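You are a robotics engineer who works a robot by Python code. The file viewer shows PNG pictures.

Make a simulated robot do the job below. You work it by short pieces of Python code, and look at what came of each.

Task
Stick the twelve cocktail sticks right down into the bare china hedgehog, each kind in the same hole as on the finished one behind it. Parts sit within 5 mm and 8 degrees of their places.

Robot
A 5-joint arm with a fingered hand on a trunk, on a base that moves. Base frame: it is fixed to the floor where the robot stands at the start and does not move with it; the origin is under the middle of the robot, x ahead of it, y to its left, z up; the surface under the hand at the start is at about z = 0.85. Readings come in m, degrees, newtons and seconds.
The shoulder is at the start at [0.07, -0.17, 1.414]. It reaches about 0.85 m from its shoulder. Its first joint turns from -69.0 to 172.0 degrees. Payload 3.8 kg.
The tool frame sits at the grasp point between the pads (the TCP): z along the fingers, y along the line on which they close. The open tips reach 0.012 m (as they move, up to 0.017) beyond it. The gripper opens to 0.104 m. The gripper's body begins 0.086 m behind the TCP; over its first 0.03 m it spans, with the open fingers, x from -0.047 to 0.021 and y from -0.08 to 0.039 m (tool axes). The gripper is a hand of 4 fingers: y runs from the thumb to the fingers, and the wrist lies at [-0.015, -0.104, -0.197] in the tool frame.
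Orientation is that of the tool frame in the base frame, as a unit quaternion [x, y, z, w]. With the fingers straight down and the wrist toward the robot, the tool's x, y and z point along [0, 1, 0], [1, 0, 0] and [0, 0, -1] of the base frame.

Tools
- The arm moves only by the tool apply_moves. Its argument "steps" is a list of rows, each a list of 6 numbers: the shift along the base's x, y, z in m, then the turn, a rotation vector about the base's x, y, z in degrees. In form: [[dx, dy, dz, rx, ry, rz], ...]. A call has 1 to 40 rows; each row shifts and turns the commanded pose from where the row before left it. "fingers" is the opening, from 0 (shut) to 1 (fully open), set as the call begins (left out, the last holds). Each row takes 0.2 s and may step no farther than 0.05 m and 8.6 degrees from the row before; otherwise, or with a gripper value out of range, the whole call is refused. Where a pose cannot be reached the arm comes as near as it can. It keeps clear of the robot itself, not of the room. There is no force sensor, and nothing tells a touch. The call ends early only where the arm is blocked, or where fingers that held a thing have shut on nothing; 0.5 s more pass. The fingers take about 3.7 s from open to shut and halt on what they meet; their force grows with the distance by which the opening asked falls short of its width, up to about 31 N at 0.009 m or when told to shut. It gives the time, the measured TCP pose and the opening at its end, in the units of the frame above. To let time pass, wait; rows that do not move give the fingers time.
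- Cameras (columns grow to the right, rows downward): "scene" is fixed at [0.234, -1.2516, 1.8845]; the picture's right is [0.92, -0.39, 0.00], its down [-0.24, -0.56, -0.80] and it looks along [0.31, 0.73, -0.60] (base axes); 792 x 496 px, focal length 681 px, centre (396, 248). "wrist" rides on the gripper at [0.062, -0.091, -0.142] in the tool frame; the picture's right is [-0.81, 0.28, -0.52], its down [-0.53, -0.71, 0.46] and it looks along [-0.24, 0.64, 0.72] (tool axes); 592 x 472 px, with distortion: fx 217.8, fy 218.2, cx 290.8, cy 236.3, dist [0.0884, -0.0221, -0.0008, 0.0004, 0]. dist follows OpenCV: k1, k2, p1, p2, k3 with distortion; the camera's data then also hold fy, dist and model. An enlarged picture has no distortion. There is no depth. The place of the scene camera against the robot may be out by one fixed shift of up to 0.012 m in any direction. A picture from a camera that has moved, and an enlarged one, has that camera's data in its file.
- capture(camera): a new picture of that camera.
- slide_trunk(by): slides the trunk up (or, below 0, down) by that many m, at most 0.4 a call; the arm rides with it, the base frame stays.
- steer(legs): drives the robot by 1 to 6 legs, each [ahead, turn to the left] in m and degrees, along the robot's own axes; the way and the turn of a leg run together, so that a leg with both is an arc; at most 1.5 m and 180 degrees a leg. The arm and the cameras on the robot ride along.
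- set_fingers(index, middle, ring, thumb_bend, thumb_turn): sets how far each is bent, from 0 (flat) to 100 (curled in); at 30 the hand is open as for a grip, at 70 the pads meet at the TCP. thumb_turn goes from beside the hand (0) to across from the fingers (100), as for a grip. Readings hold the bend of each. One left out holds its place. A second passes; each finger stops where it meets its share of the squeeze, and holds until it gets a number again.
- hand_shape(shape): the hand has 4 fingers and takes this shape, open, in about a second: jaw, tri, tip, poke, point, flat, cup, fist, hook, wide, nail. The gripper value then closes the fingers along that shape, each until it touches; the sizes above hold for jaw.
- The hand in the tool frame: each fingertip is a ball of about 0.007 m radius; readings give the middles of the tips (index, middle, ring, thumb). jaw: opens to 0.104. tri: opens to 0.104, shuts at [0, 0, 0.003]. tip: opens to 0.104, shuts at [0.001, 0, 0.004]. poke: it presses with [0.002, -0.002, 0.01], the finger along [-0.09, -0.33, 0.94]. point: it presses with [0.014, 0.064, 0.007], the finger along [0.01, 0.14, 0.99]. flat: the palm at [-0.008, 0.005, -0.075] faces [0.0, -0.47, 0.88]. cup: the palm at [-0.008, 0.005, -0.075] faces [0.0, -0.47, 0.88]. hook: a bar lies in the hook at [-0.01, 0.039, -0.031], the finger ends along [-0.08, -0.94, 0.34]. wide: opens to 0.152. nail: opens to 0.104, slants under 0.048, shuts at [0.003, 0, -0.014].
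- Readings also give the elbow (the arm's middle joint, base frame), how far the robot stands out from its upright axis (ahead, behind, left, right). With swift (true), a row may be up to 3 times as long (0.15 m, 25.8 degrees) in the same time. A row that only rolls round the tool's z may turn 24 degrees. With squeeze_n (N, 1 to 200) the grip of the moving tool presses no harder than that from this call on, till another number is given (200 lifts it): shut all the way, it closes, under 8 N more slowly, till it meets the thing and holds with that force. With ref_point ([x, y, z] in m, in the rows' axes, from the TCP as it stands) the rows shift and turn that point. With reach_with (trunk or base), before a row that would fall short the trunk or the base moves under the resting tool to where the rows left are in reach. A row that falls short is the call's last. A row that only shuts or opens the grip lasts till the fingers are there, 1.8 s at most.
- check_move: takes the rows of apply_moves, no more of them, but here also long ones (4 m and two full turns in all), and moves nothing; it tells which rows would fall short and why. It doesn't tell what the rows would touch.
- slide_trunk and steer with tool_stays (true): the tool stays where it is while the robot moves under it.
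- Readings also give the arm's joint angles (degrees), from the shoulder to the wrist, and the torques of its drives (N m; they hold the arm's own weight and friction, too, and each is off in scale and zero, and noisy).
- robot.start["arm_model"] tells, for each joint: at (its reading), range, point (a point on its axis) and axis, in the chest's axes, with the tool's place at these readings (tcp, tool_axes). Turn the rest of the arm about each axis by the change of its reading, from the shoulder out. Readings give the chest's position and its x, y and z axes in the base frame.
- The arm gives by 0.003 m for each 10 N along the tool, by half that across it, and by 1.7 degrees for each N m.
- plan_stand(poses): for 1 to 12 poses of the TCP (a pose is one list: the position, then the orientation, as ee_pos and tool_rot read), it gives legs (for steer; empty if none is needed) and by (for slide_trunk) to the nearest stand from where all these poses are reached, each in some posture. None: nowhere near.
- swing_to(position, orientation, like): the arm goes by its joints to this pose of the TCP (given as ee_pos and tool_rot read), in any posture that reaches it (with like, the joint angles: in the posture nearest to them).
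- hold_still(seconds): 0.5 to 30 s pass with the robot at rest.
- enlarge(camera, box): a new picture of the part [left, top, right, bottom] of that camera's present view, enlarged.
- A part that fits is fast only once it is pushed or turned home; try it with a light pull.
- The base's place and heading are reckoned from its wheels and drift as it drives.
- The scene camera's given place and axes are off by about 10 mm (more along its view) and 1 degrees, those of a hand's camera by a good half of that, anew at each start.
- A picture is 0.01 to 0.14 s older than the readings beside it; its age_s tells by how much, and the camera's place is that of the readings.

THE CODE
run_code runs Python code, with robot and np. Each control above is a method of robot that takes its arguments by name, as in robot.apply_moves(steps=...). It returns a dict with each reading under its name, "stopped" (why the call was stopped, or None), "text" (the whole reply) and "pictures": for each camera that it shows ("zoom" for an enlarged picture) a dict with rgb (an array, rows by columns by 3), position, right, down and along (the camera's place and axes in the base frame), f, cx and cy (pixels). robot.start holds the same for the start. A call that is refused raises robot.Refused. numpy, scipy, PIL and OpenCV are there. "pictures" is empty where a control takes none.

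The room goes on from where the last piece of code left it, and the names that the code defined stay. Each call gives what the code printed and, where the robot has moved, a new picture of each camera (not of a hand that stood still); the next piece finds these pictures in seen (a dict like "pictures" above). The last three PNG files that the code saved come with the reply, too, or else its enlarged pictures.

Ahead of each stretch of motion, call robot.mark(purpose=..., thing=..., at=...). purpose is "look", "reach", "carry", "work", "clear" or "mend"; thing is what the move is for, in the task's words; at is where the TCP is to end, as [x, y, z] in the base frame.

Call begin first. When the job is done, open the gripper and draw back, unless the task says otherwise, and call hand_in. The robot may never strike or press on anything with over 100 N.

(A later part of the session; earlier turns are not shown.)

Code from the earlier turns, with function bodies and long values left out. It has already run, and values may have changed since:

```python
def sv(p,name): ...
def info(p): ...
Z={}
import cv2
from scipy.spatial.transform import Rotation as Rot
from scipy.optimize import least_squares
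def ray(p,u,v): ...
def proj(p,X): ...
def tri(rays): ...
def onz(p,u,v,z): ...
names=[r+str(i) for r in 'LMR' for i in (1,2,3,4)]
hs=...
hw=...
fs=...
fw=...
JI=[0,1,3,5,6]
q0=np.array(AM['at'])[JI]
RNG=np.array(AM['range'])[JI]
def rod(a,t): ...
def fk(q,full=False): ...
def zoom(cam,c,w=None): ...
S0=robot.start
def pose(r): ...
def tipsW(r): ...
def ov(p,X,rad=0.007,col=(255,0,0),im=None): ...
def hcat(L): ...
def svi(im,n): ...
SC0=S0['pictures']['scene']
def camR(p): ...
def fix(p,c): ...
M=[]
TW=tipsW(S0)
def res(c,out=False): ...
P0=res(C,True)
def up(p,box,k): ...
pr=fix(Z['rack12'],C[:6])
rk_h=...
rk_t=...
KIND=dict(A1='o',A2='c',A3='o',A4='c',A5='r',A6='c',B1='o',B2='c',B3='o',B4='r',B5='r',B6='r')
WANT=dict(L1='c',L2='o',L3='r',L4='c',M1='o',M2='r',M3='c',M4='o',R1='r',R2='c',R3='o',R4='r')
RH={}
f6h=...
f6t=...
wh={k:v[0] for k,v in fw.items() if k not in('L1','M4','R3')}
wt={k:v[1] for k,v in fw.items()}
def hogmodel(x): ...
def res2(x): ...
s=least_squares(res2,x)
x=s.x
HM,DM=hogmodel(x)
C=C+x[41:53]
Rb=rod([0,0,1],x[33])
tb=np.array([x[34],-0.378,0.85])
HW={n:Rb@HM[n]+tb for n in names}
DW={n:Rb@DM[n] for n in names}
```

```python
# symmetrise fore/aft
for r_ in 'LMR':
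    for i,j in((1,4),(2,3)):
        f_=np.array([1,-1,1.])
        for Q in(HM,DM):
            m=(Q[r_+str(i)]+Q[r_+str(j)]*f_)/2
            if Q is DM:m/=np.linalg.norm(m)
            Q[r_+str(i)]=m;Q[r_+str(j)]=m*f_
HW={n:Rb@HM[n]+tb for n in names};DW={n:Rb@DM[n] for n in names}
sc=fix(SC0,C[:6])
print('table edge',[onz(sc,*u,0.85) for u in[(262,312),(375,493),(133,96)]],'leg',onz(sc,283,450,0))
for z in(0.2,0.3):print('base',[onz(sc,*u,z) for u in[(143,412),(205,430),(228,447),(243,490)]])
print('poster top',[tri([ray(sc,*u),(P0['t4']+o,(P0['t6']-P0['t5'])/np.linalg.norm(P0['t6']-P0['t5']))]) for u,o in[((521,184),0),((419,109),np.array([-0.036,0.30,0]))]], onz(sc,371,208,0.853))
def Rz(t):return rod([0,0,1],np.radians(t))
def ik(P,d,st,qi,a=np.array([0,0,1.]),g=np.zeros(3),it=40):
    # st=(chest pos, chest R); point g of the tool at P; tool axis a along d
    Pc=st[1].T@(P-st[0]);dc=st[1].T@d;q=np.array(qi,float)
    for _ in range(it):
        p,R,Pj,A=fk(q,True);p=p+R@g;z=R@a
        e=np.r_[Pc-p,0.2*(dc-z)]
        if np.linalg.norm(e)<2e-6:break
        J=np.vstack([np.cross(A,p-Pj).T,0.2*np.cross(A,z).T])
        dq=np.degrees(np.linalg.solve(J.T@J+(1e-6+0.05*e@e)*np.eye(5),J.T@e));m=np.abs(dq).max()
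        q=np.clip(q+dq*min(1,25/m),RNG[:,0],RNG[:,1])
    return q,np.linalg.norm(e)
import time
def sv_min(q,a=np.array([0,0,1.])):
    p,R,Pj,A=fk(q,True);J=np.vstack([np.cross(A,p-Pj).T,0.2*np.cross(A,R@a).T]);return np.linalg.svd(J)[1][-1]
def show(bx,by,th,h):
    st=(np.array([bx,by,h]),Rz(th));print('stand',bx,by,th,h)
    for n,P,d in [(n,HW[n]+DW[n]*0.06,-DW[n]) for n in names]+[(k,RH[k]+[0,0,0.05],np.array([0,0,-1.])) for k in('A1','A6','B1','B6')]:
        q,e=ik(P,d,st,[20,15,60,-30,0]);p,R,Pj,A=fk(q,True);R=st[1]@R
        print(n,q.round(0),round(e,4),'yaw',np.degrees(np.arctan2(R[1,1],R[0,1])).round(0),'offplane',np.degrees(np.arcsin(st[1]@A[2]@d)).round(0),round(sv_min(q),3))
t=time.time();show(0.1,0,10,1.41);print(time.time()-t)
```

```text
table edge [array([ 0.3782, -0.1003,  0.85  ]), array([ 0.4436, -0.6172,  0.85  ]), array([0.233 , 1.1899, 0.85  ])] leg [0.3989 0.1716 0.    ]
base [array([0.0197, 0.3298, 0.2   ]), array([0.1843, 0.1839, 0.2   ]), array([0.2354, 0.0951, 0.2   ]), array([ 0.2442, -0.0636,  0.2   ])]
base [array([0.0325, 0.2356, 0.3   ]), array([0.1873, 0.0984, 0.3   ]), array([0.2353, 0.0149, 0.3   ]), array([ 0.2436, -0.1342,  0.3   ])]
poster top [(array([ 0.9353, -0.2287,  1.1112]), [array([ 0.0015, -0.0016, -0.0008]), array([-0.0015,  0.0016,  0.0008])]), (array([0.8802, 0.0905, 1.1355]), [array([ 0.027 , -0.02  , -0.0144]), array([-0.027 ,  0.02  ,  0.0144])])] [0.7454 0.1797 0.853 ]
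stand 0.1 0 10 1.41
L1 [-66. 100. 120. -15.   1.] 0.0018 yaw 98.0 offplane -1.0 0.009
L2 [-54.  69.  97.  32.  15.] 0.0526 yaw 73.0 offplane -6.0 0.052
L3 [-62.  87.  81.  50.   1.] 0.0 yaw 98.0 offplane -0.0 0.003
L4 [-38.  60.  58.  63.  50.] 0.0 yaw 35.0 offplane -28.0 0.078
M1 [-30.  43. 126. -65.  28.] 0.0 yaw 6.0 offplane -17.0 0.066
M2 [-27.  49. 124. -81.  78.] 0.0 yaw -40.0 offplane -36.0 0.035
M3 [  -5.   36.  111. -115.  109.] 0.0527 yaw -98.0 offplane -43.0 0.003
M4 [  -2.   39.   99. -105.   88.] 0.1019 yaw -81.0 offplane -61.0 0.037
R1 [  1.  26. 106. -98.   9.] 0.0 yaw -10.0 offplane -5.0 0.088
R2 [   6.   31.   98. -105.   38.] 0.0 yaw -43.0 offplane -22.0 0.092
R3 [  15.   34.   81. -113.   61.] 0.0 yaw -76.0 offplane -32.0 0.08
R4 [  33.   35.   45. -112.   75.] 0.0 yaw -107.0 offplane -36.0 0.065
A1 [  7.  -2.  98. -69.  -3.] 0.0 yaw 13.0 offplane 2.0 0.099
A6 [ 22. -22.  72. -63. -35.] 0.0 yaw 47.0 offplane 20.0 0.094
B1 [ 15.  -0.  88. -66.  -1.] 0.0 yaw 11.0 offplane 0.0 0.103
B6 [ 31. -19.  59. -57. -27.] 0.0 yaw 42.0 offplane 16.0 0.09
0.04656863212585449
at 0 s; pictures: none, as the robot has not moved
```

```python
pz,RZ0,PJ0,_=fk([0,0,0,0,0],True)
SH=PJ0[1];UE=PJ0[2]-PJ0[1];FW=PJ0[3]-PJ0[2];WT=RZ0.T@(PJ0[3]-pz);HA=RZ0.T@np.array([0,0,-1.])
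l1=np.hypot(UE[0],UE[2]);l2=np.hypot(FW[0],FW[2]);ph=np.arctan2(UE[0],-UE[2])-np.arctan2(FW[0],-FW[2])
def align(a,d):
    v=np.cross(a,d);s=np.linalg.norm(v);c=a@d
    if s<1e-9:return np.eye(3) if c>0 else rod([0,1,0],np.pi)
    return rod(v/s,np.arctan2(s,c))
PS=np.radians(np.arange(0,361,3.))
def wrap(a):return (a+180)%360-180
def aik(P,d,st,a=np.array([0,0,1.])):
    Pc=st[1].T@(P-st[0])-SH;dc=st[1].T@d;Ra=align(a,dc)
    def sp(v,ps):
        v=Ra@v;par=dc*(v@dc);return par+np.outer(np.cos(ps),v-par)+np.outer(np.sin(ps),np.cross(dc,v))
    def ev(ps,br):
        W=Pc+sp(WT,ps);w=sp(HA,ps)
        with np.errstate(invalid='ignore'):
            q4=np.arccos(((W*W).sum(1)-l1*l1-l2*l2)/(2*l1*l2))+ph
            vx=UE[0]+FW[0]*np.cos(q4)-FW[2]*np.sin(q4);vz=UE[2]+FW[0]*np.sin(q4)+FW[2]*np.cos(q4)
            q2=np.arcsin(W[:,1]/vz)
        if br:q2=np.pi-q2
        q1=np.arctan2(W[:,2],W[:,0])-np.arctan2(vz*np.cos(q2),vx)
        n=np.stack([-np.sin(q2)*np.sin(q1),-np.cos(q2),np.sin(q2)*np.cos(q1)],1)
        return (n*w).sum(1),q1,q2,q4,n,w
    out=[]
    for br in(0,1):
        f=ev(PS,br)[0];i=np.where(f[:-1]*f[1:]<0)[0]
        if not len(i):continue
        ps=PS[i]+(PS[i+1]-PS[i])*f[i]/(f[i]-f[i+1]);_,q1,q2,q4,n,w=ev(ps,br)
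        xx=np.stack([np.cos(q1),0*q1,np.sin(q1)],1);u=np.cross(xx,n)
        q6=np.arctan2((w*xx).sum(1),(w*u).sum(1))-q4
        tx=sp(np.array([1.,0,0]),ps);q7=np.arctan2((np.cross(-n,tx)*w).sum(1),(-n*tx).sum(1))
        out+=list(wrap(np.degrees(np.stack([q1,q2,q4,q6,q7],1))))
    return [q for q in out if np.all(q>=RNG[:,0]) and np.all(q<=RNG[:,1])]
def marg(q): return min((q-RNG[:,0]).min(),(RNG[:,1]-q).min(),q[2]-22,abs(abs(q[4])-90)*0.7,abs(q[1]-90)*.7)
TG=[(n,HW[n]+DW[n]*0.065,-DW[n]) for n in names]+[(k,RH[k]+[0,0,0.06],np.array([0,0,-1.])) for k in('A1','A6','B1','B6')]
def score(bx,by,th,h,T=TG):
    st=(np.array([bx,by,h]),Rz(th));return np.array([max([marg(q) for q in aik(P,d,st)]+[-1]) for n,P,d in T])
t=time.time();print(score(0.1,0,10,1.41),time.time()-t)
HS=[1.1,1.175,1.25,1.325,1.4,1.475];RES={}
for bx in(-0.05,0.03,0.1):
  for by in(-0.2,-0.1,0,0.1):
    for th in(-20,-10,0,10,20,30):
        if time.time()-t>50:break
        RES[bx,by,th]=np.array([score(bx,by,th,h) for h in HS])
print(len(RES),time.time()-t)
for k in sorted(RES,key=lambda k:-np.minimum(RES[k].max(0),8).sum())[:12]:print(k,RES[k].max(0).round(0),(RES[k]>2).sum(1))
```

```text
[-1.     11.6688  1.0128 20.1818 17.3947  7.9201 -1.      4.9707 15.9765  9.6803  1.886   2.8895 21.2013  1.0086 22.5415  3.9581] 0.013670921325683594
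72 3.7043044567108154
(0.03, 0.1, 10) [25. 27. 23. 11. 33.  9. 14.  9. 40. 36. 24.  8. 33. 13. 34. 14.] [ 5  7  8 12 13 12]
(0.03, 0, 10) [31. 26. 30. 23. 39. 25. 10.  8. 32. 30. 28. 13. 23.  6. 24.  7.] [ 6  7  5 13 15 12]
(-0.05, -0.1, 30) [27. 17. 21. 19. 36.  8.  6.  6. 30. 25. 12. 11. 37. 20. 38. 15.] [ 7  8  6  8 10 11]
(0.03, -0.2, 30) [26. 16. 12. 22. 29. 26.  4. 14. 21. 14. 12.  7. 25. 10. 27. 12.] [ 4  6  6  7  9 11]
(0.03, 0.1, 0) [35. 31. 18.  6. 43. 29. 14. 17. 41. 30. 22.  9. 22.  5. 23.  5.] [ 5  6 11 12 12 11]
(-0.05, 0, 20) [28. 23. 26. 22. 36. 12. 13.  3. 39. 28. 18.  5. 36. 17. 36. 18.] [ 6  6  9 11 12 10]
(-0.05, 0, 10) [39. 32. 21. 10. 45. 32. 14. 15. 29. 27. 17.  8. 24.  7. 25. -0.] [ 9  8 12 13 10  9]
(-0.05, -0.1, 20) [39. 30. 32. 26. 45. 29. 14. 10. 34. 32. 20. 15. 26. 10. 27. -1.] [ 7  7  8  9 12 10]
(-0.05, 0.1, 10) [31. 33. 15.  8. 38. 21. 11. 14. 35. 24. 15. -1. 33. 15. 34. 15.] [ 7 13 12 12 11  8]
(0.1, 0.1, 10) [13. 18. 25. 17. 27.  7.  6.  3. 35. 28. 22.  6. 34. 10. 34. 12.] [ 1  3  5  8  9 13]
(0.1, 0.1, 0) [28. 29. 25. 12. 38. 21. 13.  8. 36. 33. 32. 10. 22.  2. 22.  4.] [ 4  4  6 11 12 12]
(0.03, -0.1, 20) [27. 18. 24. 28. 32. 25. -1.  8. 26. 21. 13. 10. 24.  7. 25.  9.] [ 5  6  8  7 10 11]
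at 0 s; pictures: none, as the robot has not moved
```

```python
def lst(bx,by,th,hs_,T=TG,a=np.array([0,0,1.])):
    for n,P,d in T:
        for h in hs_:
            st=(np.array([bx,by,h]),Rz(th));s=''
            for q in aik(P,d,st,a):
                R=st[1]@fk(q)[1];s+=' | %s y%d'%(' '.join('%d'%v for v in q),np.degrees(np.arctan2(R[1,1],R[0,1])))
            print(n,h,s)
lst(0.0,0,12,[1.25,1.31,1.37,1.43])
```

```text
L1 1.25 
L1 1.31 
L1 1.37 
L1 1.43  | -37 53 108 -16 9 y46
L2 1.25 
L2 1.31  | -20 53 131 -104 132 y-89
L2 1.37  | -13 41 120 -107 141 y-108
L2 1.43  | -43 68 93 14 24 y57 | -10 34 108 -102 148 y-119
L3 1.25 
L3 1.31 
L3 1.37  | -47 83 76 49 25 y79 | -64 106 74 54 -5 y121
L3 1.43  | -37 63 75 35 41 y42 | -33 56 108 -61 135 y-74
L4 1.25  | -37 86 55 82 35 y86 | -60 106 52 90 -7 y129
L4 1.31  | -34 75 58 68 51 y56
L4 1.37  | -31 65 59 54 62 y28
L4 1.43  | -28 57 60 39 74 y2 | -42 68 92 -22 141 y-56
M1 1.25  | 2 42 131 -105 35 y-19
M1 1.31  | -5 41 126 -91 33 y-12
M1 1.37  | -9 38 118 -78 27 y-4 | -62 125 110 -23 89 y38
M1 1.43  | -11 34 109 -65 20 y1
M2 1.25 
M2 1.31  | 4 42 116 -112 74 y-63
M2 1.37  | -3 41 112 -96 70 y-52 | -55 110 91 16 73 y52
M2 1.43  | -8 39 106 -78 63 y-39
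M3 1.25  | -51 113 62 72 57 y82
M3 1.31  | -50 104 72 49 72 y56
M3 1.37  | -50 97 85 16 93 y22
M3 1.43 
M4 1.25  | -43 97 60 60 95 y32
M4 1.31  | -47 95 68 40 107 y14
M4 1.37  | -57 101 80 9 140 y-19
M4 1.43 
R1 1.25 
R1 1.31  | 23 28 96 -109 1 y-11
R1 1.37  | 19 26 89 -99 1 y-9
R1 1.43  | 17 24 80 -88 0 y-6
R2 1.25  | -65 135 57 64 102 y59
R2 1.31  | 27 33 86 -111 25 y-39
R2 1.37  | 24 30 80 -102 26 y-37
R2 1.43  | 22 28 72 -91 25 y-34
R3 1.25  | -64 128 54 59 121 y32
R3 1.31  | 35 36 69 -113 41 y-63
R3 1.37  | 32 34 63 -103 43 y-62
R3 1.43  | 31 31 53 -92 42 y-59
R4 1.25 
R4 1.31  | 49 38 39 -107 48 y-83
R4 1.37  | 50 36 26 -93 47 y-80
R4 1.43 
A1 1.25  | 32 2 97 -92 3 y7
A1 1.31  | 27 2 91 -82 3 y7
A1 1.37  | 24 2 84 -71 3 y7
A1 1.43  | 22 2 74 -60 3 y8
A6 1.25  | 44 -17 69 -80 -20 y41
A6 1.31  | 41 -16 63 -70 -20 y40
A6 1.37  | 39 -15 53 -59 -20 y38
A6 1.43  | 42 -14 38 -45 -18 y36
B1 1.25  | 39 3 83 -85 4 y5
B1 1.31  | 35 3 78 -76 4 y6
B1 1.37  | 32 3 69 -65 4 y6
B1 1.43  | 32 3 58 -53 4 y6
B6 1.25  | 53 -14 52 -70 -14 y35
B6 1.31  | 51 -14 44 -60 -14 y34
B6 1.37  | 54 -13 27 -45 -12 y33
B6 1.43
at 0 s; pictures: none, as the robot has not moved
```

```python
from scipy.optimize import linear_sum_assignment as lsa
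def av(b):return np.array([np.sin(np.radians(b)),0,np.cos(np.radians(b))])
def marg2(q): return min((q-RNG[:,0]).min(),(RNG[:,1]-q).min(),q[2]-25,(85-abs(q[4]))*0.5,(85-q[1])*.6)
def best(P,d,st,b):
    Q=aik(P,d,st,av(b));ro=np.degrees(np.arctan2(np.sin(np.radians(b)),0.6*np.cos(np.radians(b))))
    m=[marg2(q-np.array([0,0,0,0,SG*ro])) for q in Q]
    return (max(m),Q[int(np.argmax(m))]) if m else (-20,None)
st=(np.array([0,0,1.37]),Rz(12));print(aik(RH['A1']+[0,0,.05],np.array([0,0,-1.]),st,av(20)))
SG=np.sign([q for q in aik(RH['A1']+[0,0,.05],np.array([0,0,-1.]),st,av(20)) if q[1]<90 and abs(q[4])<90][0][4]);print(SG)
BS=[-10,0,10,20,30];RK=list(RH)
def evalst(bx,by,th,h):
    st=(np.array([bx,by,h]),Rz(th))
    a=np.array([[best(HW[n]+DW[n]*0.065,-DW[n],st,b)[0] for b in BS] for n in names])
    b=np.array([[best(RH[k]+[0,0,0.06],np.array([0,0,-1.]),st,b)[0] for b in BS] for k in RK]);return a,b
def assign(a,b):
    m=np.minimum(a[:,None],b[None]);sc_=np.minimum(m,20)-0.1*np.abs(BS);bi=sc_.argmax(2);S=sc_.max(2)
    S=np.where(np.array([[WANT[n]==KIND[k] for k in RK] for n in names]),S,-60);i,j=lsa(np.exp(-S/5))
    return -5*np.log(np.exp(-S[i,j]/5).mean()),[(names[u],RK[v],BS[bi[u,v]],round(m[u,v,bi[u,v]])) for u,v in zip(i,j)]
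t=time.time();RES={}
for bx in(-0.06,-0.03,0,0.03,0.06):
    for th in(5,10,15,20,25):
        for h in(1.33,1.37,1.41,1.45):
            RES[bx,th,h]=evalst(bx,0,th,h)
print(time.time()-t)
AS={k:assign(*v) for k,v in RES.items()}
for k in sorted(AS,key=lambda k:-AS[k][0])[:6]:print(k,AS[k])
```

```text
[array([ 21.4068,   0.3941,  85.2097, -65.2673, -30.5989])]
-1.0
7.366109848022461
(0.06, 15, 1.45) (np.float64(3.9647075482750616), [('L1', 'A6', 0, 8), ('L2', 'A1', 30, 12), ('L3', 'A5', 0, 11), ('L4', 'B2', 20, 17), ('M1', 'B1', 0, 25), ('M2', 'B6', 20, 9), ('M3', 'A4', 30, 7), ('M4', 'A3', 30, -4), ('R1', 'B5', 0, 14), ('R2', 'A2', 10, 20), ('R3', 'B3', 30, 16), ('R4', 'B4', 30, 12)])
(0, 5, 1.37) (np.float64(3.542907742004961), [('L1', 'B2', 0, 15), ('L2', 'B3', 30, 9), ('L3', 'B5', -10, 6), ('L4', 'A6', 0, 1), ('M1', 'A1', 0, 18), ('M2', 'B4', 0, 9), ('M3', 'A2', 30, 10), ('M4', 'A3', 30, 0), ('R1', 'A5', 0, 4), ('R2', 'A4', 0, 7), ('R3', 'B1', 10, 18), ('R4', 'B6', 30, 1)])
(0.06, 20, 1.45) (np.float64(2.8018839080935187), [('L1', 'A2', 0, 2), ('L2', 'A1', 30, 2), ('L3', 'B4', 30, 17), ('L4', 'A4', 10, 14), ('M1', 'A3', 0, 20), ('M2', 'A5', 10, -3), ('M3', 'A6', 30, 7), ('M4', 'B1', 30, 2), ('R1', 'B5', 0, 18), ('R2', 'B2', 30, 19), ('R3', 'B3', 30, 11), ('R4', 'B6', 30, 3)])
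(0, 10, 1.41) (np.float64(1.762419648149491), [('L1', 'A2', 0, 18), ('L2', 'B3', 30, 12), ('L3', 'B5', 20, 10), ('L4', 'A4', 20, 10), ('M1', 'B1', 0, 24), ('M2', 'A5', 0, 9), ('M3', 'A6', 30, 4), ('M4', 'A3', 30, -5), ('R1', 'B4', 0, 14), ('R2', 'B2', 0, 21), ('R3', 'A1', 0, 20), ('R4', 'B6', 30, 0)])
(0.03, 5, 1.41) (np.float64(1.749677208985312), [('L1', 'B2', 0, 15), ('L2', 'B3', 0, 11), ('L3', 'B4', 0, 9), ('L4', 'A6', 0, 1), ('M1', 'B1', 0, 19), ('M2', 'B6', 30, 1), ('M3', 'A2', 30, 9), ('M4', 'A3', 30, -4), ('R1', 'A5', 0, 4), ('R2', 'A4', 0, 7), ('R3', 'A1', 0, 18), ('R4', 'B5', 0, 6)])
(0.03, 5, 1.37) (np.float64(0.8936643080411931), [('L1', 'B2', 0, 14), ('L2', 'B3', 30, 1), ('L3', 'A5', 0, 3), ('L4', 'A4', 0, 6), ('M1', 'B1', 0, 19), ('M2', 'B4', 0, 8), ('M3', 'A2', 30, 7), ('M4', 'A3', 30, -5), ('R1', 'B5', 0, 5), ('R2', 'A6', -10, 1), ('R3', 'A1', 20, 15), ('R4', 'B6', 0, 2)])
at 0 s; pictures: none, as the robot has not moved
```

```python
robot.mark(purpose='reach',thing='first cocktail stick (olive)',at=[0.642,-0.046,0.93])
r=robot.hand_shape(shape='tip');print(r['text']);LAST=r
a=zoom('scene',(335,330));b=zoom('wrist',(310,300),260);Z['tip_s']=a;Z['tip_w']=b;RT=r
svi(hcat([ov(fix(a,C[:6]),tipsW(r)),ov(fix(b,C[6:]),tipsW(r))]),'a.png');print(info(b))
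```

```text
clock: 0.9
ee_pos: [0.4423, -0.4351, 1.0289]
tool_rot: [0.708, 0.707, 0.001, 0.0]
opening: 0.1028
shape: tip
bend: [31.0, 90.0, 92.0, 30.0, 97.0]
fingertips: [[0.001, 0.0576, 0.0031], [-0.009, -0.0038, -0.0419], [-0.0247, -0.0068, -0.0499], [-0.0009, -0.0593, 0.0016]]
joint angles: [-53.0, 109.9, 0.0, 104.5, 0.0, -14.5, 109.9]
joint torques: [8.87, 6.55, 0.13, -0.03, 0.19, -0.07, 0.0]
elbow: [0.1805, -0.4859, 1.4592]
trunk travel left (down, up): [-0.866, 0.074]
robot x, y, heading: [0.0015, -0.0014, 0.3]
stands out: [0.51, 0.272, 0.309, 0.559]
chest position: [-0.0007, 0.0002, 1.4134]
chest axes: [[1.0, 0.0, 0.0], [0.0, 1.0, 0.0003], [0.0, -0.0003, 1.0]]
{'position': array([ 0.3521, -0.3717,  1.1698]), 'right': array([ 0.2749, -0.8103,  0.5176]), 'down': array([-0.7138, -0.5326, -0.4547]), 'along': array([ 0.6442, -0.2446, -0.7247]), 'f': 511.5, 'cx': 254.3, 'cy': 96.2, 'age_s': 0.051}
at 1 s; pictures: scene, wrist, a.png
```

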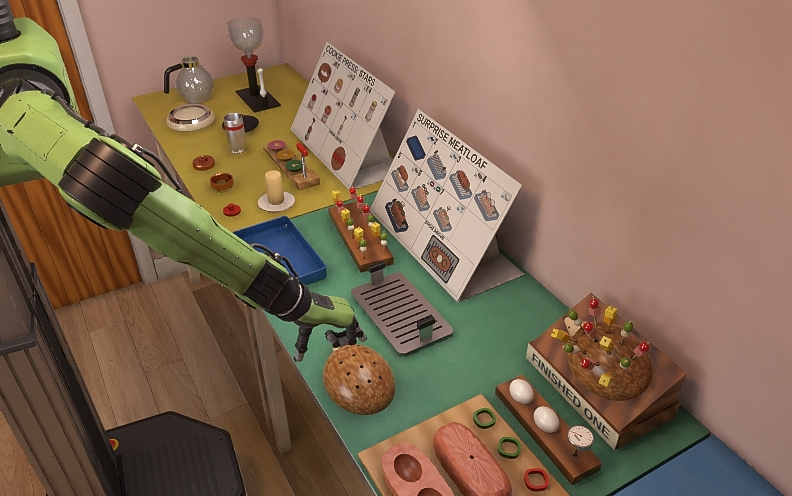

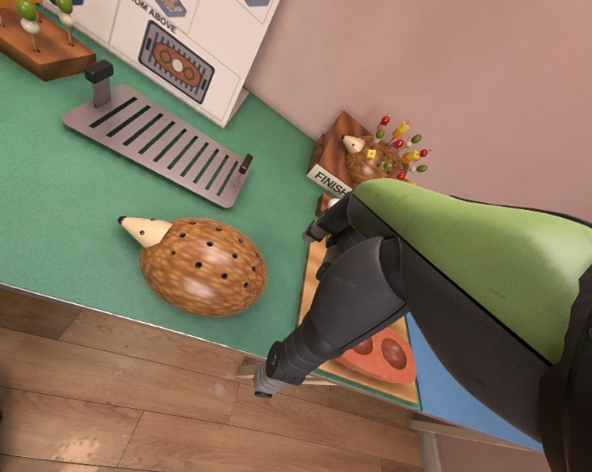

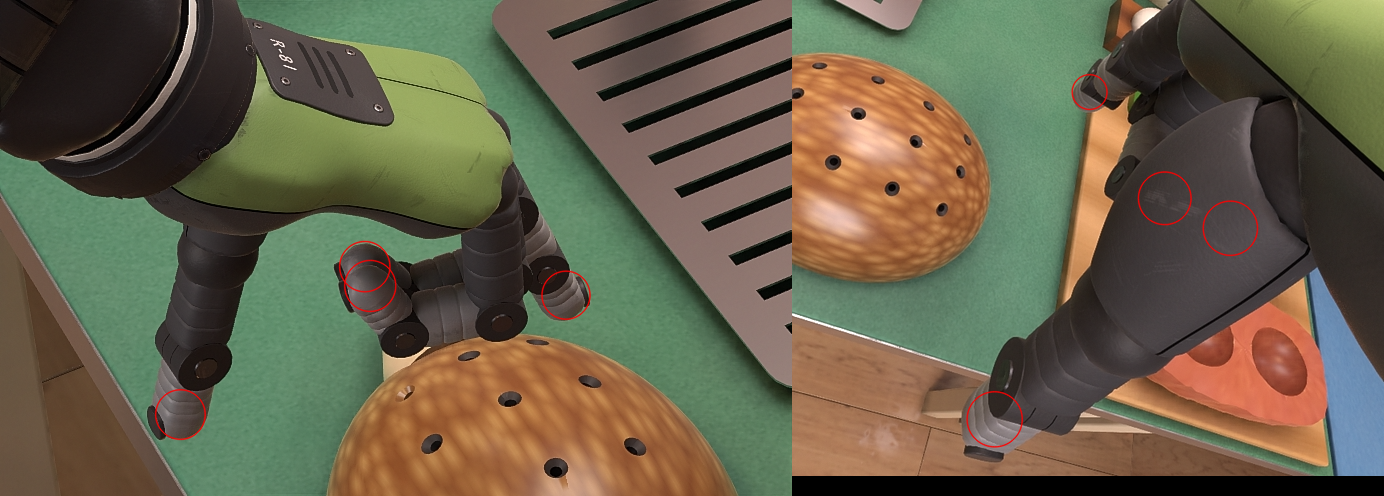

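```python
def stand(r):
    M_=np.array(r['chest axes']).T;U,_,V=np.linalg.svd(M_);return np.array(r['chest position']),U@V
def qof(r):return np.array(r['joint angles'])[JI]
def fkw(q,st):
    p,R=fk(q);return st[0]+st[1]@p,st[1]@R
def rows_of(poses):
    return [list(b[0]-a[0])+list(np.degrees(Rot.from_matrix(b[1]@a[1].T).as_rotvec())) for a,b in zip(poses[:-1],poses[1:])]
st=stand(LAST);qa=q0.copy()
qb=best(RH['B1']+[-0.03,0,0.14],np.array([0,0,-1.]),st,0)[1];print(qb)
for s_ in np.linspace(0,1,11):
    q=qa+(qb-qa)*s_;p,R=fkw(q,st);print(q.round(0),p,R[:,2],R[:,1],st[0]+fk(q,True)[2][2])
rows=rows_of([fkw(qa+(qb-qa)*s_,st) for s_ in np.linspace(0,1,25)])
print(robot.check_move(steps=rows)['text'])
t=time.time();RES2={}
for bx in(-0.04,0,0.04,0.08):
  for by in(-0.15,-0.075,0,0.06):
    for th in(-10,0,10,20,30):
        if (by<-.01 and th<10) :continue
        RES2[bx,by,th]=[evalst(bx,by,th,h) for h in(1.27,1.32,1.37,1.42,1.47)]
print(time.time()-t)
AS={k:assign(np.max([u[0] for u in v],0),np.max([u[1] for u in v],0)) for k,v in RES2.items()}
for k in sorted(AS,key=lambda k:-AS[k][0])[:6]:print(k,AS[k])
```

```text
[ 35.3063  -9.7444  71.8499 -71.3086 -13.2827]
[-53. 110. 104. -14. 110.] [ 0.4419 -0.4336  1.0283] [ 0.0001 -0.0001 -1.    ] [ 1.     -0.      0.0001] [ 0.1793 -0.4883  1.4594]
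[-44.  98. 101. -20.  98.] [ 0.4611 -0.4988  1.0502] [ 0.1675 -0.1278 -0.9776] [ 0.98   -0.0865  0.1792] [ 0.1231 -0.5053  1.4265]
[-35.  86.  98. -26.  85.] [ 0.4631 -0.5513  1.0563] [ 0.2495 -0.2498 -0.9356] [ 0.938  -0.1777  0.2976] [ 0.0796 -0.5077  1.3769]
[-27.  74.  95. -32.  73.] [ 0.4576 -0.5831  1.0426] [ 0.2558 -0.3395 -0.9052] [ 0.8951 -0.2706  0.3544] [ 0.054  -0.4954  1.3166]
[-18.  62.  91. -37.  61.] [ 0.4555 -0.5877  1.0116] [ 0.2115 -0.3781 -0.9013] [ 0.8653 -0.3563  0.3526] [ 0.0492 -0.469   1.2529]
[ -9.  50.  88. -43.  48.] [ 0.4659 -0.5613  0.9714] [ 0.1457 -0.3607 -0.9212] [ 0.8577 -0.418   0.2993] [ 0.0651 -0.4295  1.1937]
[ -0.  38.  85. -49.  36.] [ 0.4931 -0.5031  0.9339] [ 0.0805 -0.2969 -0.9515] [ 0.8773 -0.4321  0.2091] [ 0.0988 -0.3786  1.1464]
[  9.  26.  82. -54.  24.] [ 0.5354 -0.4161  0.912 ] [ 0.0281 -0.2073 -0.9779] [ 0.921  -0.3749  0.106 ] [ 0.1453 -0.3187  1.1169]
[ 18.  14.  78. -60.  11.] [ 0.5853 -0.3059  0.9161] [-0.0064 -0.1166 -0.9932] [ 0.9726 -0.2315  0.0209] [ 0.1973 -0.2523  1.1088]
[ 26.   2.  75. -66.  -1.] [ 0.6314 -0.1802  0.9514] [-0.0183 -0.0445 -0.9988] [ 0.9998 -0.0043 -0.0182] [ 0.2471 -0.1823  1.123 ]
[ 35. -10.  72. -71. -13.] [ 0.6614 -0.048   1.017 ] [-0.     -0.0002 -1.    ] [ 0.9595  0.2816 -0.0001] [ 0.2869 -0.1116  1.1576]
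every row is in reach
fingertips at the last pose, as now bent (base frame): [[0.717, -0.031, 1.014], [0.661, -0.058, 1.059], [0.662, -0.075, 1.067], [0.605, -0.065, 1.015]]
21.40601873397827
(0.04, -0.075, 20) (np.float64(9.63407990487397), [('L1', 'A2', 0, 22), ('L2', 'A1', 0, 13), ('L3', 'B5', 0, 14), ('L4', 'A6', -10, 10), ('M1', 'B1', 0, 28), ('M2', 'A5', 0, 11), ('M3', 'A4', 30, 10), ('M4', 'A3', 30, 6), ('R1', 'B4', -10, 18), ('R2', 'B2', 0, 19), ('R3', 'B3', 30, 15), ('R4', 'B6', 30, 8)])
(0.04, 0, 20) (np.float64(9.46526056191687), [('L1', 'A2', 0, 14), ('L2', 'A1', 30, 14), ('L3', 'B4', 30, 20), ('L4', 'A4', 0, 16), ('M1', 'A3', 0, 23), ('M2', 'A5', 20, 9), ('M3', 'A6', 30, 9), ('M4', 'B1', 30, 6), ('R1', 'B5', 0, 19), ('R2', 'B2', 20, 20), ('R3', 'B3', 30, 13), ('R4', 'B6', 30, 10)])
(-0.04, -0.075, 30) (np.float64(9.385881538695273), [('L1', 'A2', 0, 16), ('L2', 'A1', 30, 14), ('L3', 'A5', 30, 19), ('L4', 'A4', 0, 16), ('M1', 'A3', 0, 23), ('M2', 'B4', 30, 11), ('M3', 'A6', 30, 9), ('M4', 'B1', 30, 6), ('R1', 'B5', 0, 26), ('R2', 'B2', 20, 18), ('R3', 'B3', 20, 11), ('R4', 'B6', 30, 8)])
(0, -0.15, 30) (np.float64(8.624176428176025), [('L1', 'A2', 0, 25), ('L2', 'A1', 0, 12), ('L3', 'B4', 30, 17), ('L4', 'A4', 0, 20), ('M1', 'A3', 0, 23), ('M2', 'B5', 30, 16), ('M3', 'A6', 30, 10), ('M4', 'B1', 30, 11), ('R1', 'A5', -10, 18), ('R2', 'B2', 20, 19), ('R3', 'B3', 30, 10), ('R4', 'B6', 30, 3)])
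(-0.04, -0.15, 30) (np.float64(8.526886197367066), [('L1', 'A2', 0, 26), ('L2', 'A1', 30, 19), ('L3', 'B4', 30, 19), ('L4', 'A4', 0, 20), ('M1', 'A3', 0, 25), ('M2', 'B5', 30, 17), ('M3', 'A6', 30, 6), ('M4', 'B1', 30, 7), ('R1', 'A5', 0, 19), ('R2', 'B2', 0, 19), ('R3', 'B3', 30, 13), ('R4', 'B6', 30, 4)])
(0, -0.075, 20) (np.float64(8.470969529546489), [('L1', 'A2', 0, 23), ('L2', 'A1', 30, 20), ('L3', 'B5', -10, 16), ('L4', 'A4', -10, 17), ('M1', 'B1', 0, 29), ('M2', 'B6', 0, 11), ('M3', 'A6', 30, 3), ('M4', 'A3', 30, 5), ('R1', 'B4', 0, 18), ('R2', 'B2', 0, 24), ('R3', 'B3', 30, 18), ('R4', 'A5', 30, 11)])
at 1 s; pictures: scene, wrist
```

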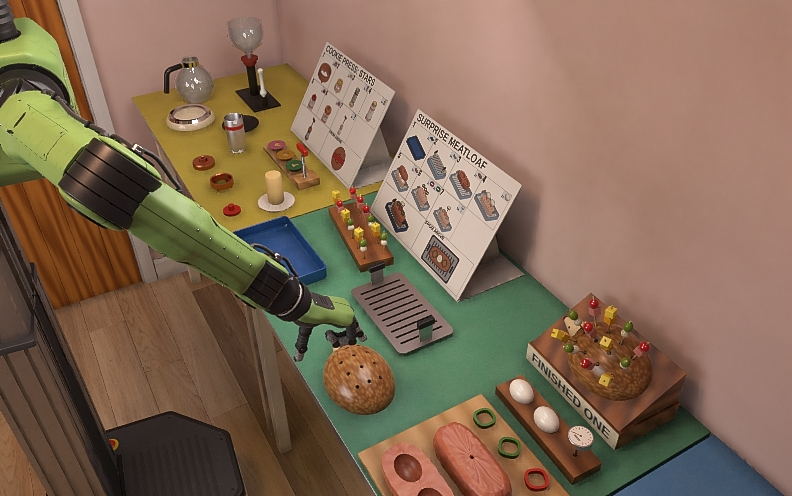

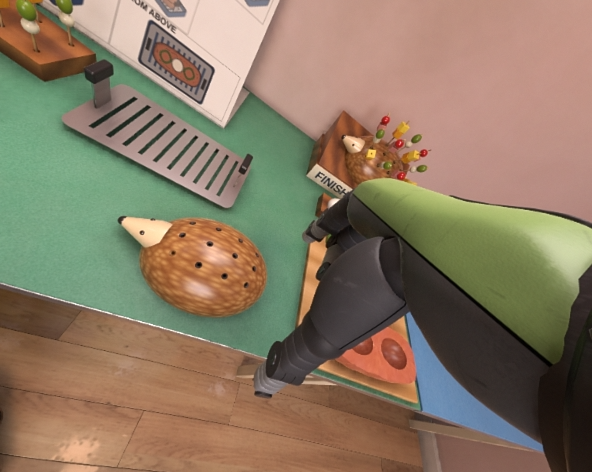

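```python
def smooth_path(qa,qb,st,N,Pfun=None,wp=300,a=np.array([0,0,1.]),wa=8):
    pa,Ra=fkw(qa,st);pb,Rb_=fkw(qb,st);S=np.linspace(0,1,N+1)
    Pd=[Pfun(s) if Pfun else pa+(pb-pa)*s for s in S];Dd=[(Ra@a)*(1-s)+(Rb_@a)*s for s in S]
    def f(x):
        Q=np.vstack([qa,x.reshape(-1,5),qb]);r=[np.diff(Q,axis=0).ravel()*0.3,np.diff(Q,2,axis=0).ravel()*2]
        for i in range(1,N):
            p,R=fkw(Q[i],st);r+=[wp*(p-Pd[i]),wa*(R@a-Dd[i])]
        return np.concatenate(r)
    x0=np.array([qa+(qb-qa)*s for s in S[1:-1]]);lo=np.minimum(RNG[:,0]+3,np.minimum(qa,qb)-.01);hi=np.maximum(RNG[:,1]-3,np.maximum(qa,qb)+.01)
    s=least_squares(f,x0.ravel(),bounds=(np.tile(lo,N-1),np.tile(hi,N-1)),max_nfev=25)
    return np.vstack([qa,s.x.reshape(-1,5),qb])
qb=best(np.array([0.57,-0.28,1.03]),np.array([0,0,-1.]),st,0)[1]
Q=smooth_path(q0,qb,st,16,wp=120)
for q in Q:
    p,R=fkw(q,st);print(q.round(0),p,R[:,2],R[:,1],p+R@[0.062,-0.091,-0.142])
rows=rows_of([fkw(q,st) for q in Q]);print(np.abs(rows).max(0));print(robot.check_move(steps=rows)['text'])
```

```text
[-53. 110. 104. -14. 110.] [ 0.4419 -0.4336  1.0283] [ 0.0001 -0.0001 -1.    ] [ 1.     -0.      0.0001] [ 0.3509 -0.3716  1.1703]
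[-47.  99. 108. -18. 103.] [ 0.4393 -0.4316  1.0348] [ 0.1082  0.0349 -0.9935] [ 0.9927 -0.057   0.1061] [ 0.3369 -0.3695  1.1688]
[-41.  89. 110. -22.  96.] [ 0.4413 -0.4235  1.0389] [ 0.2121  0.0607 -0.9754] [ 0.9718 -0.1188  0.2039] [ 0.3292 -0.3599  1.1641]
[-35.  79. 112. -26.  90.] [ 0.4473 -0.4133  1.041 ] [ 0.3032  0.0715 -0.9502] [ 0.94   -0.1861  0.2859] [ 0.3284 -0.3458  1.1576]
[-30.  69. 114. -30.  83.] [ 0.4558 -0.403   1.0411] [ 0.3737  0.0676 -0.9251] [ 0.9027 -0.2557  0.346 ] [ 0.3338 -0.3295  1.1507]
[-25.  60. 115. -35.  77.] [ 0.466  -0.3927  1.0394] [ 0.4192  0.0533 -0.9063] [ 0.8663 -0.3222  0.3817] [ 0.3445 -0.3123  1.1446]
[-20.  52. 115. -40.  71.] [ 0.477  -0.3823  1.0365] [ 0.4396  0.0347 -0.8975] [ 0.8361 -0.3808  0.3949] [ 0.3588 -0.2953  1.1402]
[-15.  45. 115. -45.  65.] [ 0.4883 -0.3716  1.0333] [ 0.438   0.017  -0.8988] [ 0.8156 -0.4281  0.3894] [ 0.3753 -0.279   1.1379]
[-11.  39. 115. -51.  59.] [ 0.4996 -0.3607  1.0304] [ 0.4186  0.003  -0.9082] [ 0.8056 -0.4629  0.3698] [ 0.3928 -0.264   1.1378]
[ -7.  34. 114. -56.  54.] [ 0.5105 -0.3498  1.0281] [ 0.3858 -0.0065 -0.9225] [ 0.8052 -0.4857  0.3402] [ 0.4104 -0.2505  1.1395]
[ -3.  30. 113. -61.  49.] [ 0.5208 -0.3393  1.0267] [ 0.3435 -0.0119 -0.9391] [ 0.8125 -0.4978  0.3034] [ 0.4273 -0.2385  1.1425]
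[  1.  27. 111. -66.  44.] [ 0.5306 -0.3291  1.026 ] [ 0.2944 -0.0138 -0.9556] [ 0.8251 -0.5008  0.2615] [ 0.4436 -0.2279  1.1463]
[  5.  24. 110. -70.  40.] [ 0.5397 -0.3194  1.0258] [ 0.2407 -0.0133 -0.9705] [ 0.8412 -0.496   0.2154] [ 0.459  -0.2186  1.1507]
[  9.  21. 108. -74.  35.] [ 0.5482 -0.31    1.026 ] [ 0.1837 -0.0111 -0.9829] [ 0.8589 -0.4845  0.1659] [ 0.4736 -0.2101  1.1554]
[ 13.  19. 105. -78.  31.] [ 0.5561 -0.3006  1.0266] [ 0.1241 -0.0078 -0.9922] [ 0.8771 -0.4667  0.1133] [ 0.4875 -0.2022  1.1603]
[ 16.  17. 103. -82.  27.] [ 0.5634 -0.2909  1.0277] [ 0.0625 -0.004  -0.998 ] [ 0.8948 -0.4427  0.0579] [ 0.5005 -0.1944  1.1657]
[ 20.  15. 100. -85.  24.] [ 0.57   -0.2801  1.03  ] [ 0.0001 -0.0001 -1.    ] [ 0.9113 -0.4117  0.0001] [ 0.5126 -0.1862  1.172 ]
[0.0113 0.0109 0.0065 2.1828 6.1521 3.9708]
every row is in reach
fingertips at the last pose, as now bent (base frame): [[0.624, -0.304, 1.027], [0.563, -0.287, 1.072], [0.554, -0.301, 1.08], [0.517, -0.257, 1.028]]
at 1 s; pictures: scene, wrist
```

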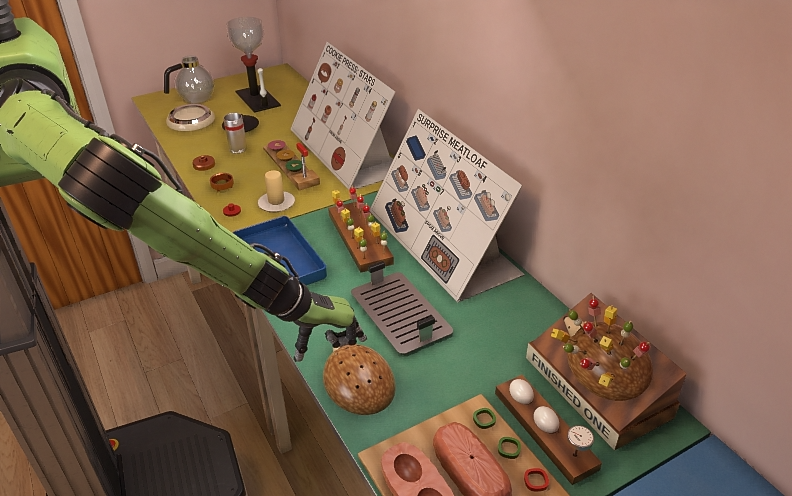

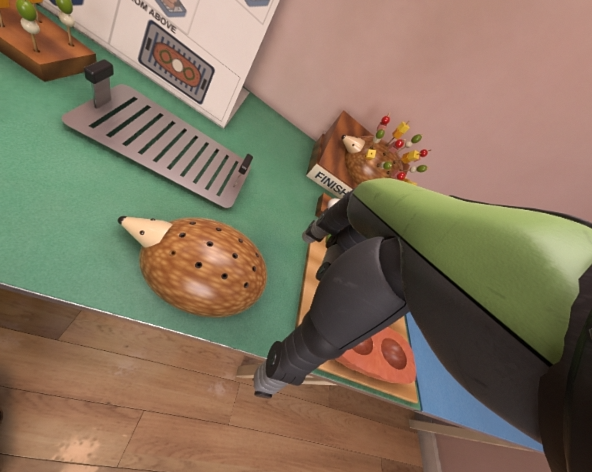

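```python
from scipy.interpolate import CubicSpline
def resamp(Q,n,ease=0.6):
    cs=CubicSpline(np.linspace(0,1,len(Q)),Q);t=np.linspace(0,1,n+1);return cs((1-ease)*t+ease*(3*t*t-2*t**3))
LOG=[]
def rep(r,q=None):
    global LAST;LAST=r;LOG.append(r);s=stand(r);p,R=fkw(qof(r),s);pm,Rm=pose(r)
    print('t',r['clock'],'stop',r['stopped'],'ee',pm,'q',qof(r),'plan',None if q is None else np.round(q,1),'chest',s[0],'meas-fk mm',((pm-p)*1e3).round(1),np.degrees(Rot.from_matrix(Rm@R.T).as_rotvec()).round(2),'open',r['opening'],r['fingertips'][0],r['fingertips'][3])
Qa=resamp(Q[:9],13)
robot.mark(purpose='reach',thing='first cocktail stick',at=[0.691,-0.048,0.93])
r=robot.apply_moves(steps=rows_of([fkw(q,st) for q in Qa]),fingers=0.27);rep(r,Qa[-1]);print(r['text']);R1=r
def look(cam,X,w=None):
    p=robot.capture(camera=cam)['pictures'][cam];c=C[:6] if cam=='scene' else C[6:]
    return zoom(cam,proj(fix(p,c),X),w)
Z['s1']=look('scene',pose(r)[0]+[-0.01,0,0.03]);Z['w1']=look('wrist',HW['M2']+[0,-0.005,0],170);Z['w1h']=zoom('wrist',(300,290),130)
svi(hcat([ov(fix(Z['s1'],C[:6]),tipsW(r)),ov(fix(Z['w1h'],C[6:]),tipsW(r))]),'a.png');svi(ov(fix(Z['w1'],C[6:]),np.array(list(HW.values())),0.004),'b.png')
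```

```text
t 4.0 stop None ee [ 0.4988 -0.3614  1.0297] q [-11.1  39.2 114.4 -50.   58.8] plan [-11.   39.3 114.7 -50.5  59.2] chest [ 0.     -0.0005  1.4151] meas-fk mm [-1.5 -0.2 -0.5] [-0.05 -0.07 -0.01] open 0.0259 [-0.0003, 0.021, 0.0037] [-0.0003, -0.0223, 0.0032]
clock: 4.0
ee_pos: [0.4988, -0.3614, 1.0297]
tool_rot: [0.834, 0.509, 0.184, 0.111]
opening: 0.0259
shape: tip
bend: [59.0, 93.0, 95.0, 60.0, 100.0]
fingertips: [[-0.0003, 0.021, 0.0037], [-0.009, -0.0034, -0.0469], [-0.0245, -0.0066, -0.0558], [-0.0003, -0.0223, 0.0032]]
joint angles: [-11.1, 39.2, 0.0, 114.4, 0.0, -50.0, 58.8]
joint torques: [5.43, 6.6, 0.11, 5.02, 0.18, 0.78, -0.02]
elbow: [0.0482, -0.3821, 1.1502]
joints allow a turn about the tool's z of: [0.0, 0.0]
trunk travel left (down, up): [-0.866, 0.074]
robot x, y, heading: [0.0015, -0.0014, 0.3]
stands out: [0.532, 0.272, 0.309, 0.459]
chest position: [0.0, -0.0005, 1.4151]
chest axes: [[1.0, 0.0, -0.0001], [0.0, 1.0, 0.0002], [0.0001, -0.0002, 1.0]]
at 4 s; pictures: scene, wrist, a.png, b.png
```

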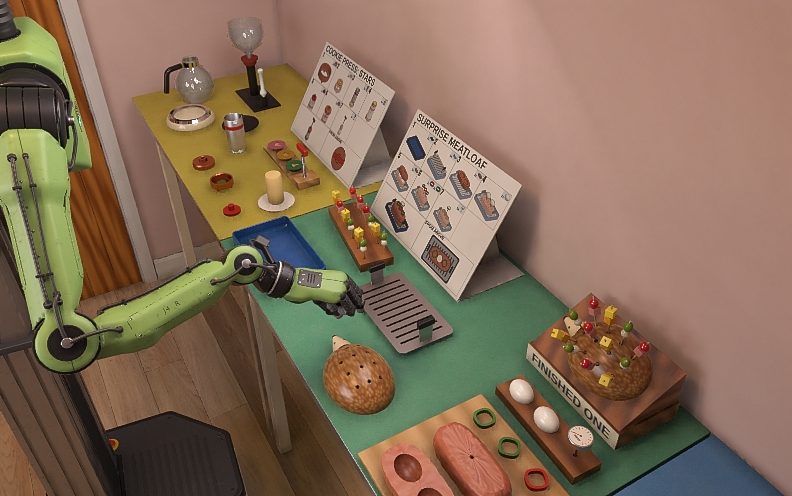

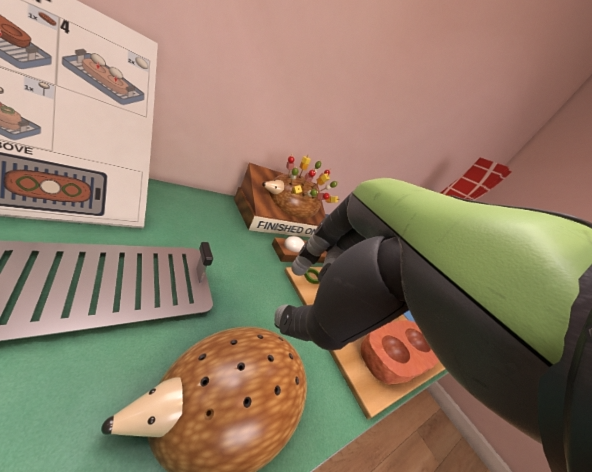

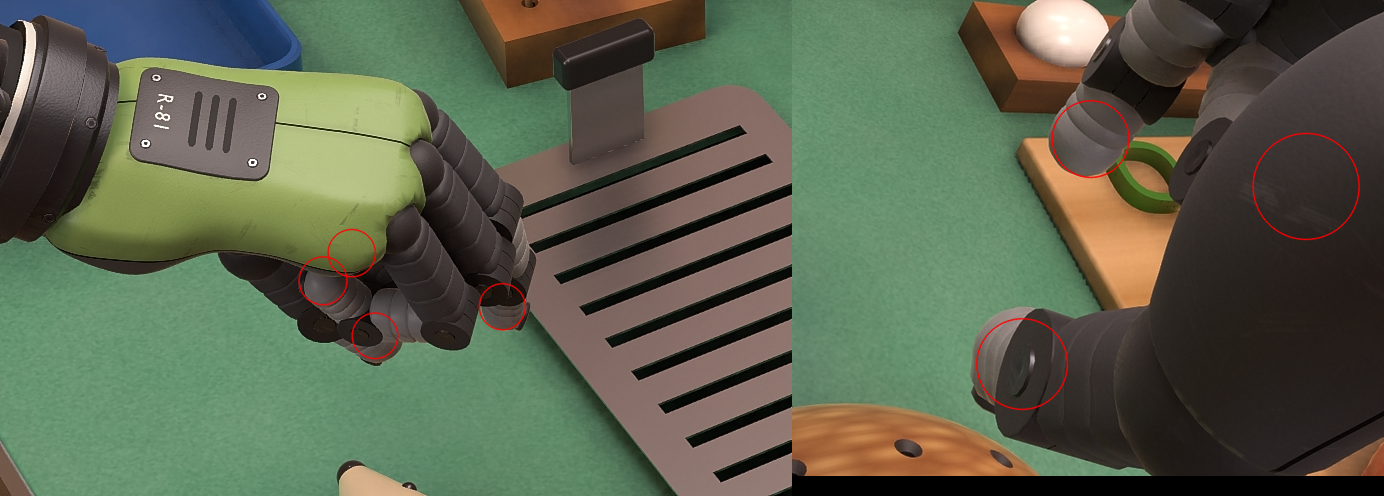

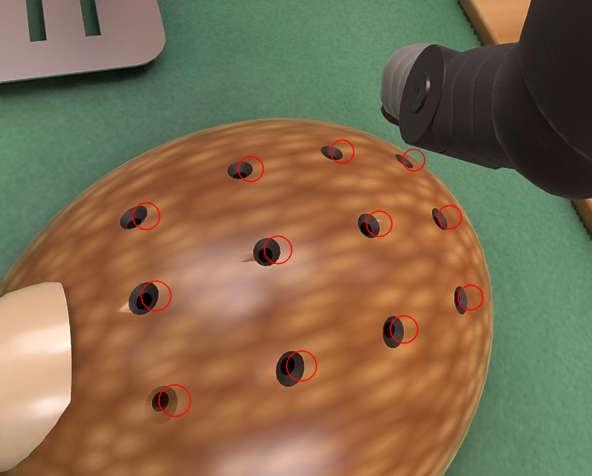

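```python
Z['w1f']=zoom('wrist',(300,188));Z['w1t']=zoom('wrist',(112,250),225)
Qa=resamp(Q[8:],10)
r=robot.apply_moves(steps=rows_of([fkw(q,st) for q in Qa]));rep(r,Qa[-1]);R2=r
Z['s2']=look('scene',pose(r)[0]+[-0.02,0,0.05]);Z['w2']=look('wrist',HW['M2']+[0,-0.005,0],150);Z['w2h']=zoom('wrist',(300,290),130);Z['hog6b']=zoom('scene',(358,375))
svi(hcat([ov(fix(Z['s2'],C[:6]),tipsW(r)),ov(fix(Z['w2'],C[6:]),np.array(list(HW.values())),0.004)]),'a.png');svi(hcat([Z['w1f']['rgb'],Z['w1t']['rgb']]),'b.png')
```

```text
t 6.5 stop None ee [ 0.5711 -0.2802  1.0308] q [ 19.5  14.8 100.  -85.5  23.6] plan [ 19.6  14.8  99.9 -85.5  23.6] chest [ 0.0002 -0.0003  1.415 ] meas-fk mm [ 0.7  0.1 -0.6] [ 0.04  0.15 -0.07] open 0.0259 [-0.0003, 0.021, 0.0037] [-0.0003, -0.0223, 0.0032]
at 6 s; pictures: scene, wrist, a.png, b.png
```

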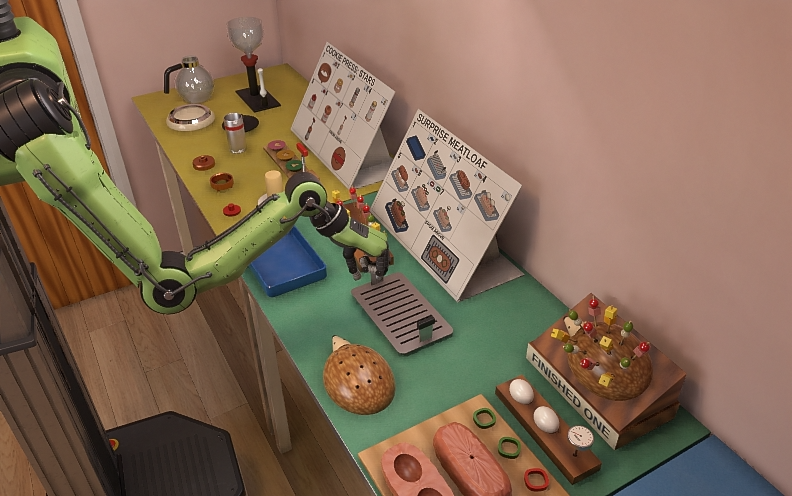

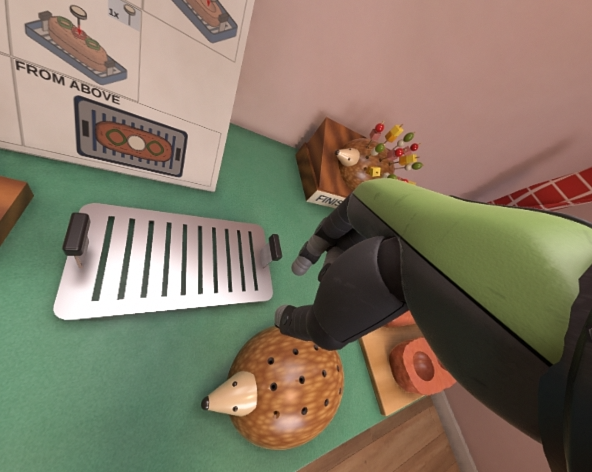

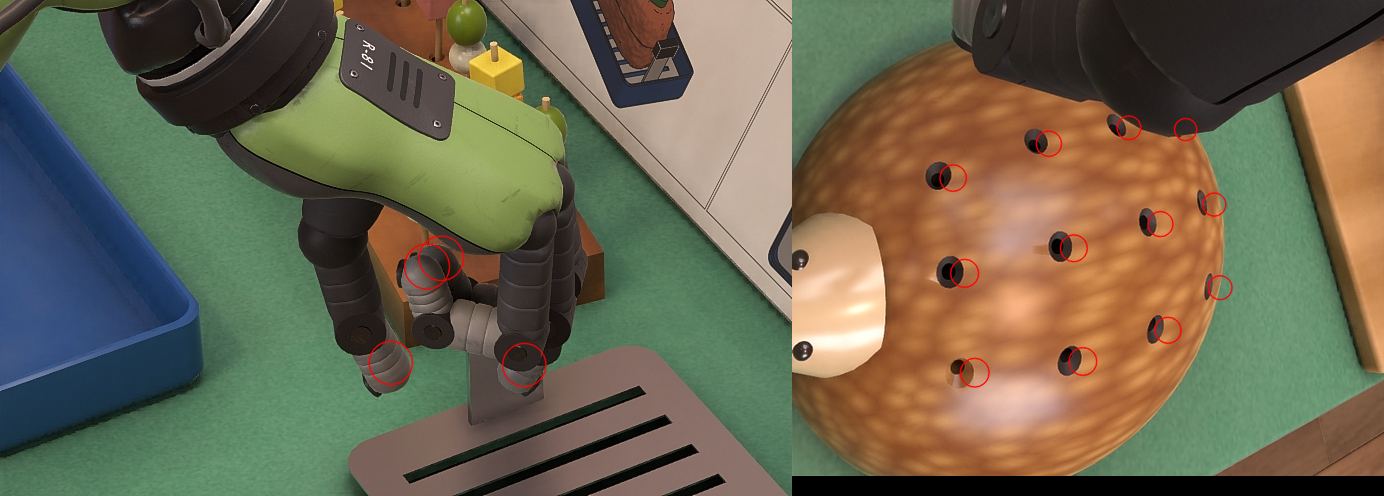

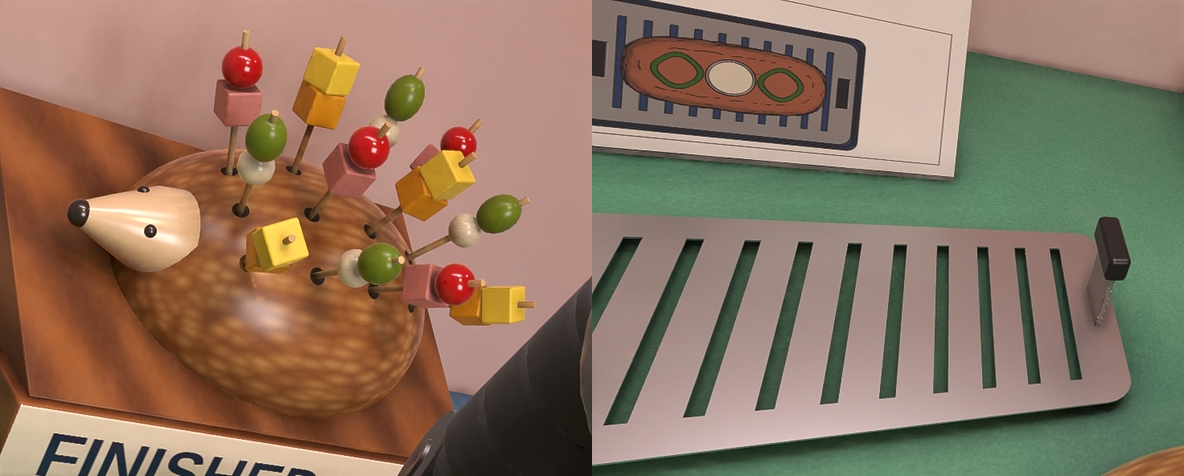

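```python
Z['w2t']=zoom('wrist',(135,210),270);Z['w2f']=zoom('wrist',(378,160))
def holecen(p,u,rad):
    k=int(rad*1.9)+2;x0,y0=int(round(u[0])),int(round(u[1]));h,w=p['rgb'].shape[:2]
    if x0<k or y0<k or x0>=w-k or y0>=h-k:return None
    im=p['rgb'][y0-k:y0+k+1,x0-k:x0+k+1].astype(np.float32);g=cv2.resize(im[...,0]-im[...,2],None,fx=4,fy=4,interpolation=cv2.INTER_CUBIC)
    bg=np.median(np.r_[g[0],g[-1],g[:,0],g[:,-1]]);m=(g<(bg+10)/2).astype(np.uint8)
    n,lab,stt,cen=cv2.connectedComponentsWithStats(m)
    c=[i for i in range(1,n) if stt[i,4]>16*rad*rad*0.5 and stt[i,0]>0 and stt[i,1]>0 and stt[i,0]+stt[i,2]<m.shape[1] and stt[i,1]+stt[i,3]<m.shape[0]]
    if not c:return None
    i=max(c,key=lambda i:stt[i,4]);hull=cv2.convexHull(cv2.findNonZero((lab==i).astype(np.uint8)));mo=cv2.moments(hull)
    return np.array([(mo['m10']/mo['m00']+.5)/4-.5+x0-k,(mo['m01']/mo['m00']+.5)/4-.5+y0-k])
def crop(p,u,k=20,s=4,mark=True):
    Mx=np.array([[s,0,-(u[0]-k)*s],[0,s,-(u[1]-k)*s]],float);im=cv2.warpAffine(p['rgb'],Mx,(2*k*s,2*k*s),flags=cv2.INTER_CUBIC)
    if mark:cv2.drawMarker(im,(k*s,k*s),(0,255,255),cv2.MARKER_CROSS,9,1)
    return im
def grid(L,n):
    L=L+[np.zeros_like(L[0])]*(-len(L)%n);return np.vstack([np.hstack(L[i:i+n]) for i in range(0,len(L),n)])
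OBS=[];T=[]
for key,cam,stop,off in[('hog6b','s',0,(0,0)),('w_hog','w',0,(0,0)),('w1','w',1,(-11,1)),('w2','w',2,(-13,-1))]:
    p=fix(Z[key],C[:6] if cam=='s' else C[6:])
    for n in names[1:]:
        if (key,n) in[('w2','R3'),('w2','R4'),('w1','R4'),('w2','L4')]:continue
        u=holecen(p,proj(p,HW[n])+off,0.004*p['f']/((HW[n]-p['position'])@p['along']))
        if u is not None:OBS.append((n,key,cam,stop,u,0.5));T.append(crop(p,u,22,3))
svi(grid(T,10),'a.png');T=[]
scr={('hand6',0):[None,(348,52),(285,80),(378,107)],('s1',1):[(156,78),(262,96),(145,143),(252,162)],('s2',2):[None,(442,76),(354,74),(437,124)]}
for (key,stop),L in scr.items():
    for u in L:T.append(crop(Z[key],u or (100,100),10,8))
svi(grid(T,4),'b.png');svi(hcat([Z['w2f']['rgb'],Z['w2t']['rgb']]),'c.png')
for r_,k in[(S0,'w_hog'),(R1,'w1'),(R2,'w2')]:
    p,R=pose(r_);print(R.T@(Z[k]['position']-p),Rot.from_matrix(R.T@camR(Z[k])).as_rotvec())
```

```text
[ 0.0635 -0.09   -0.141 ] [-0.5837  0.8391  2.4858]
[ 0.0637 -0.0895 -0.1411] [-0.5815  0.8413  2.4887]
[ 0.0634 -0.0921 -0.1415] [-0.5823  0.8431  2.486 ]
at 6 s; pictures: a.png, b.png, c.png
```

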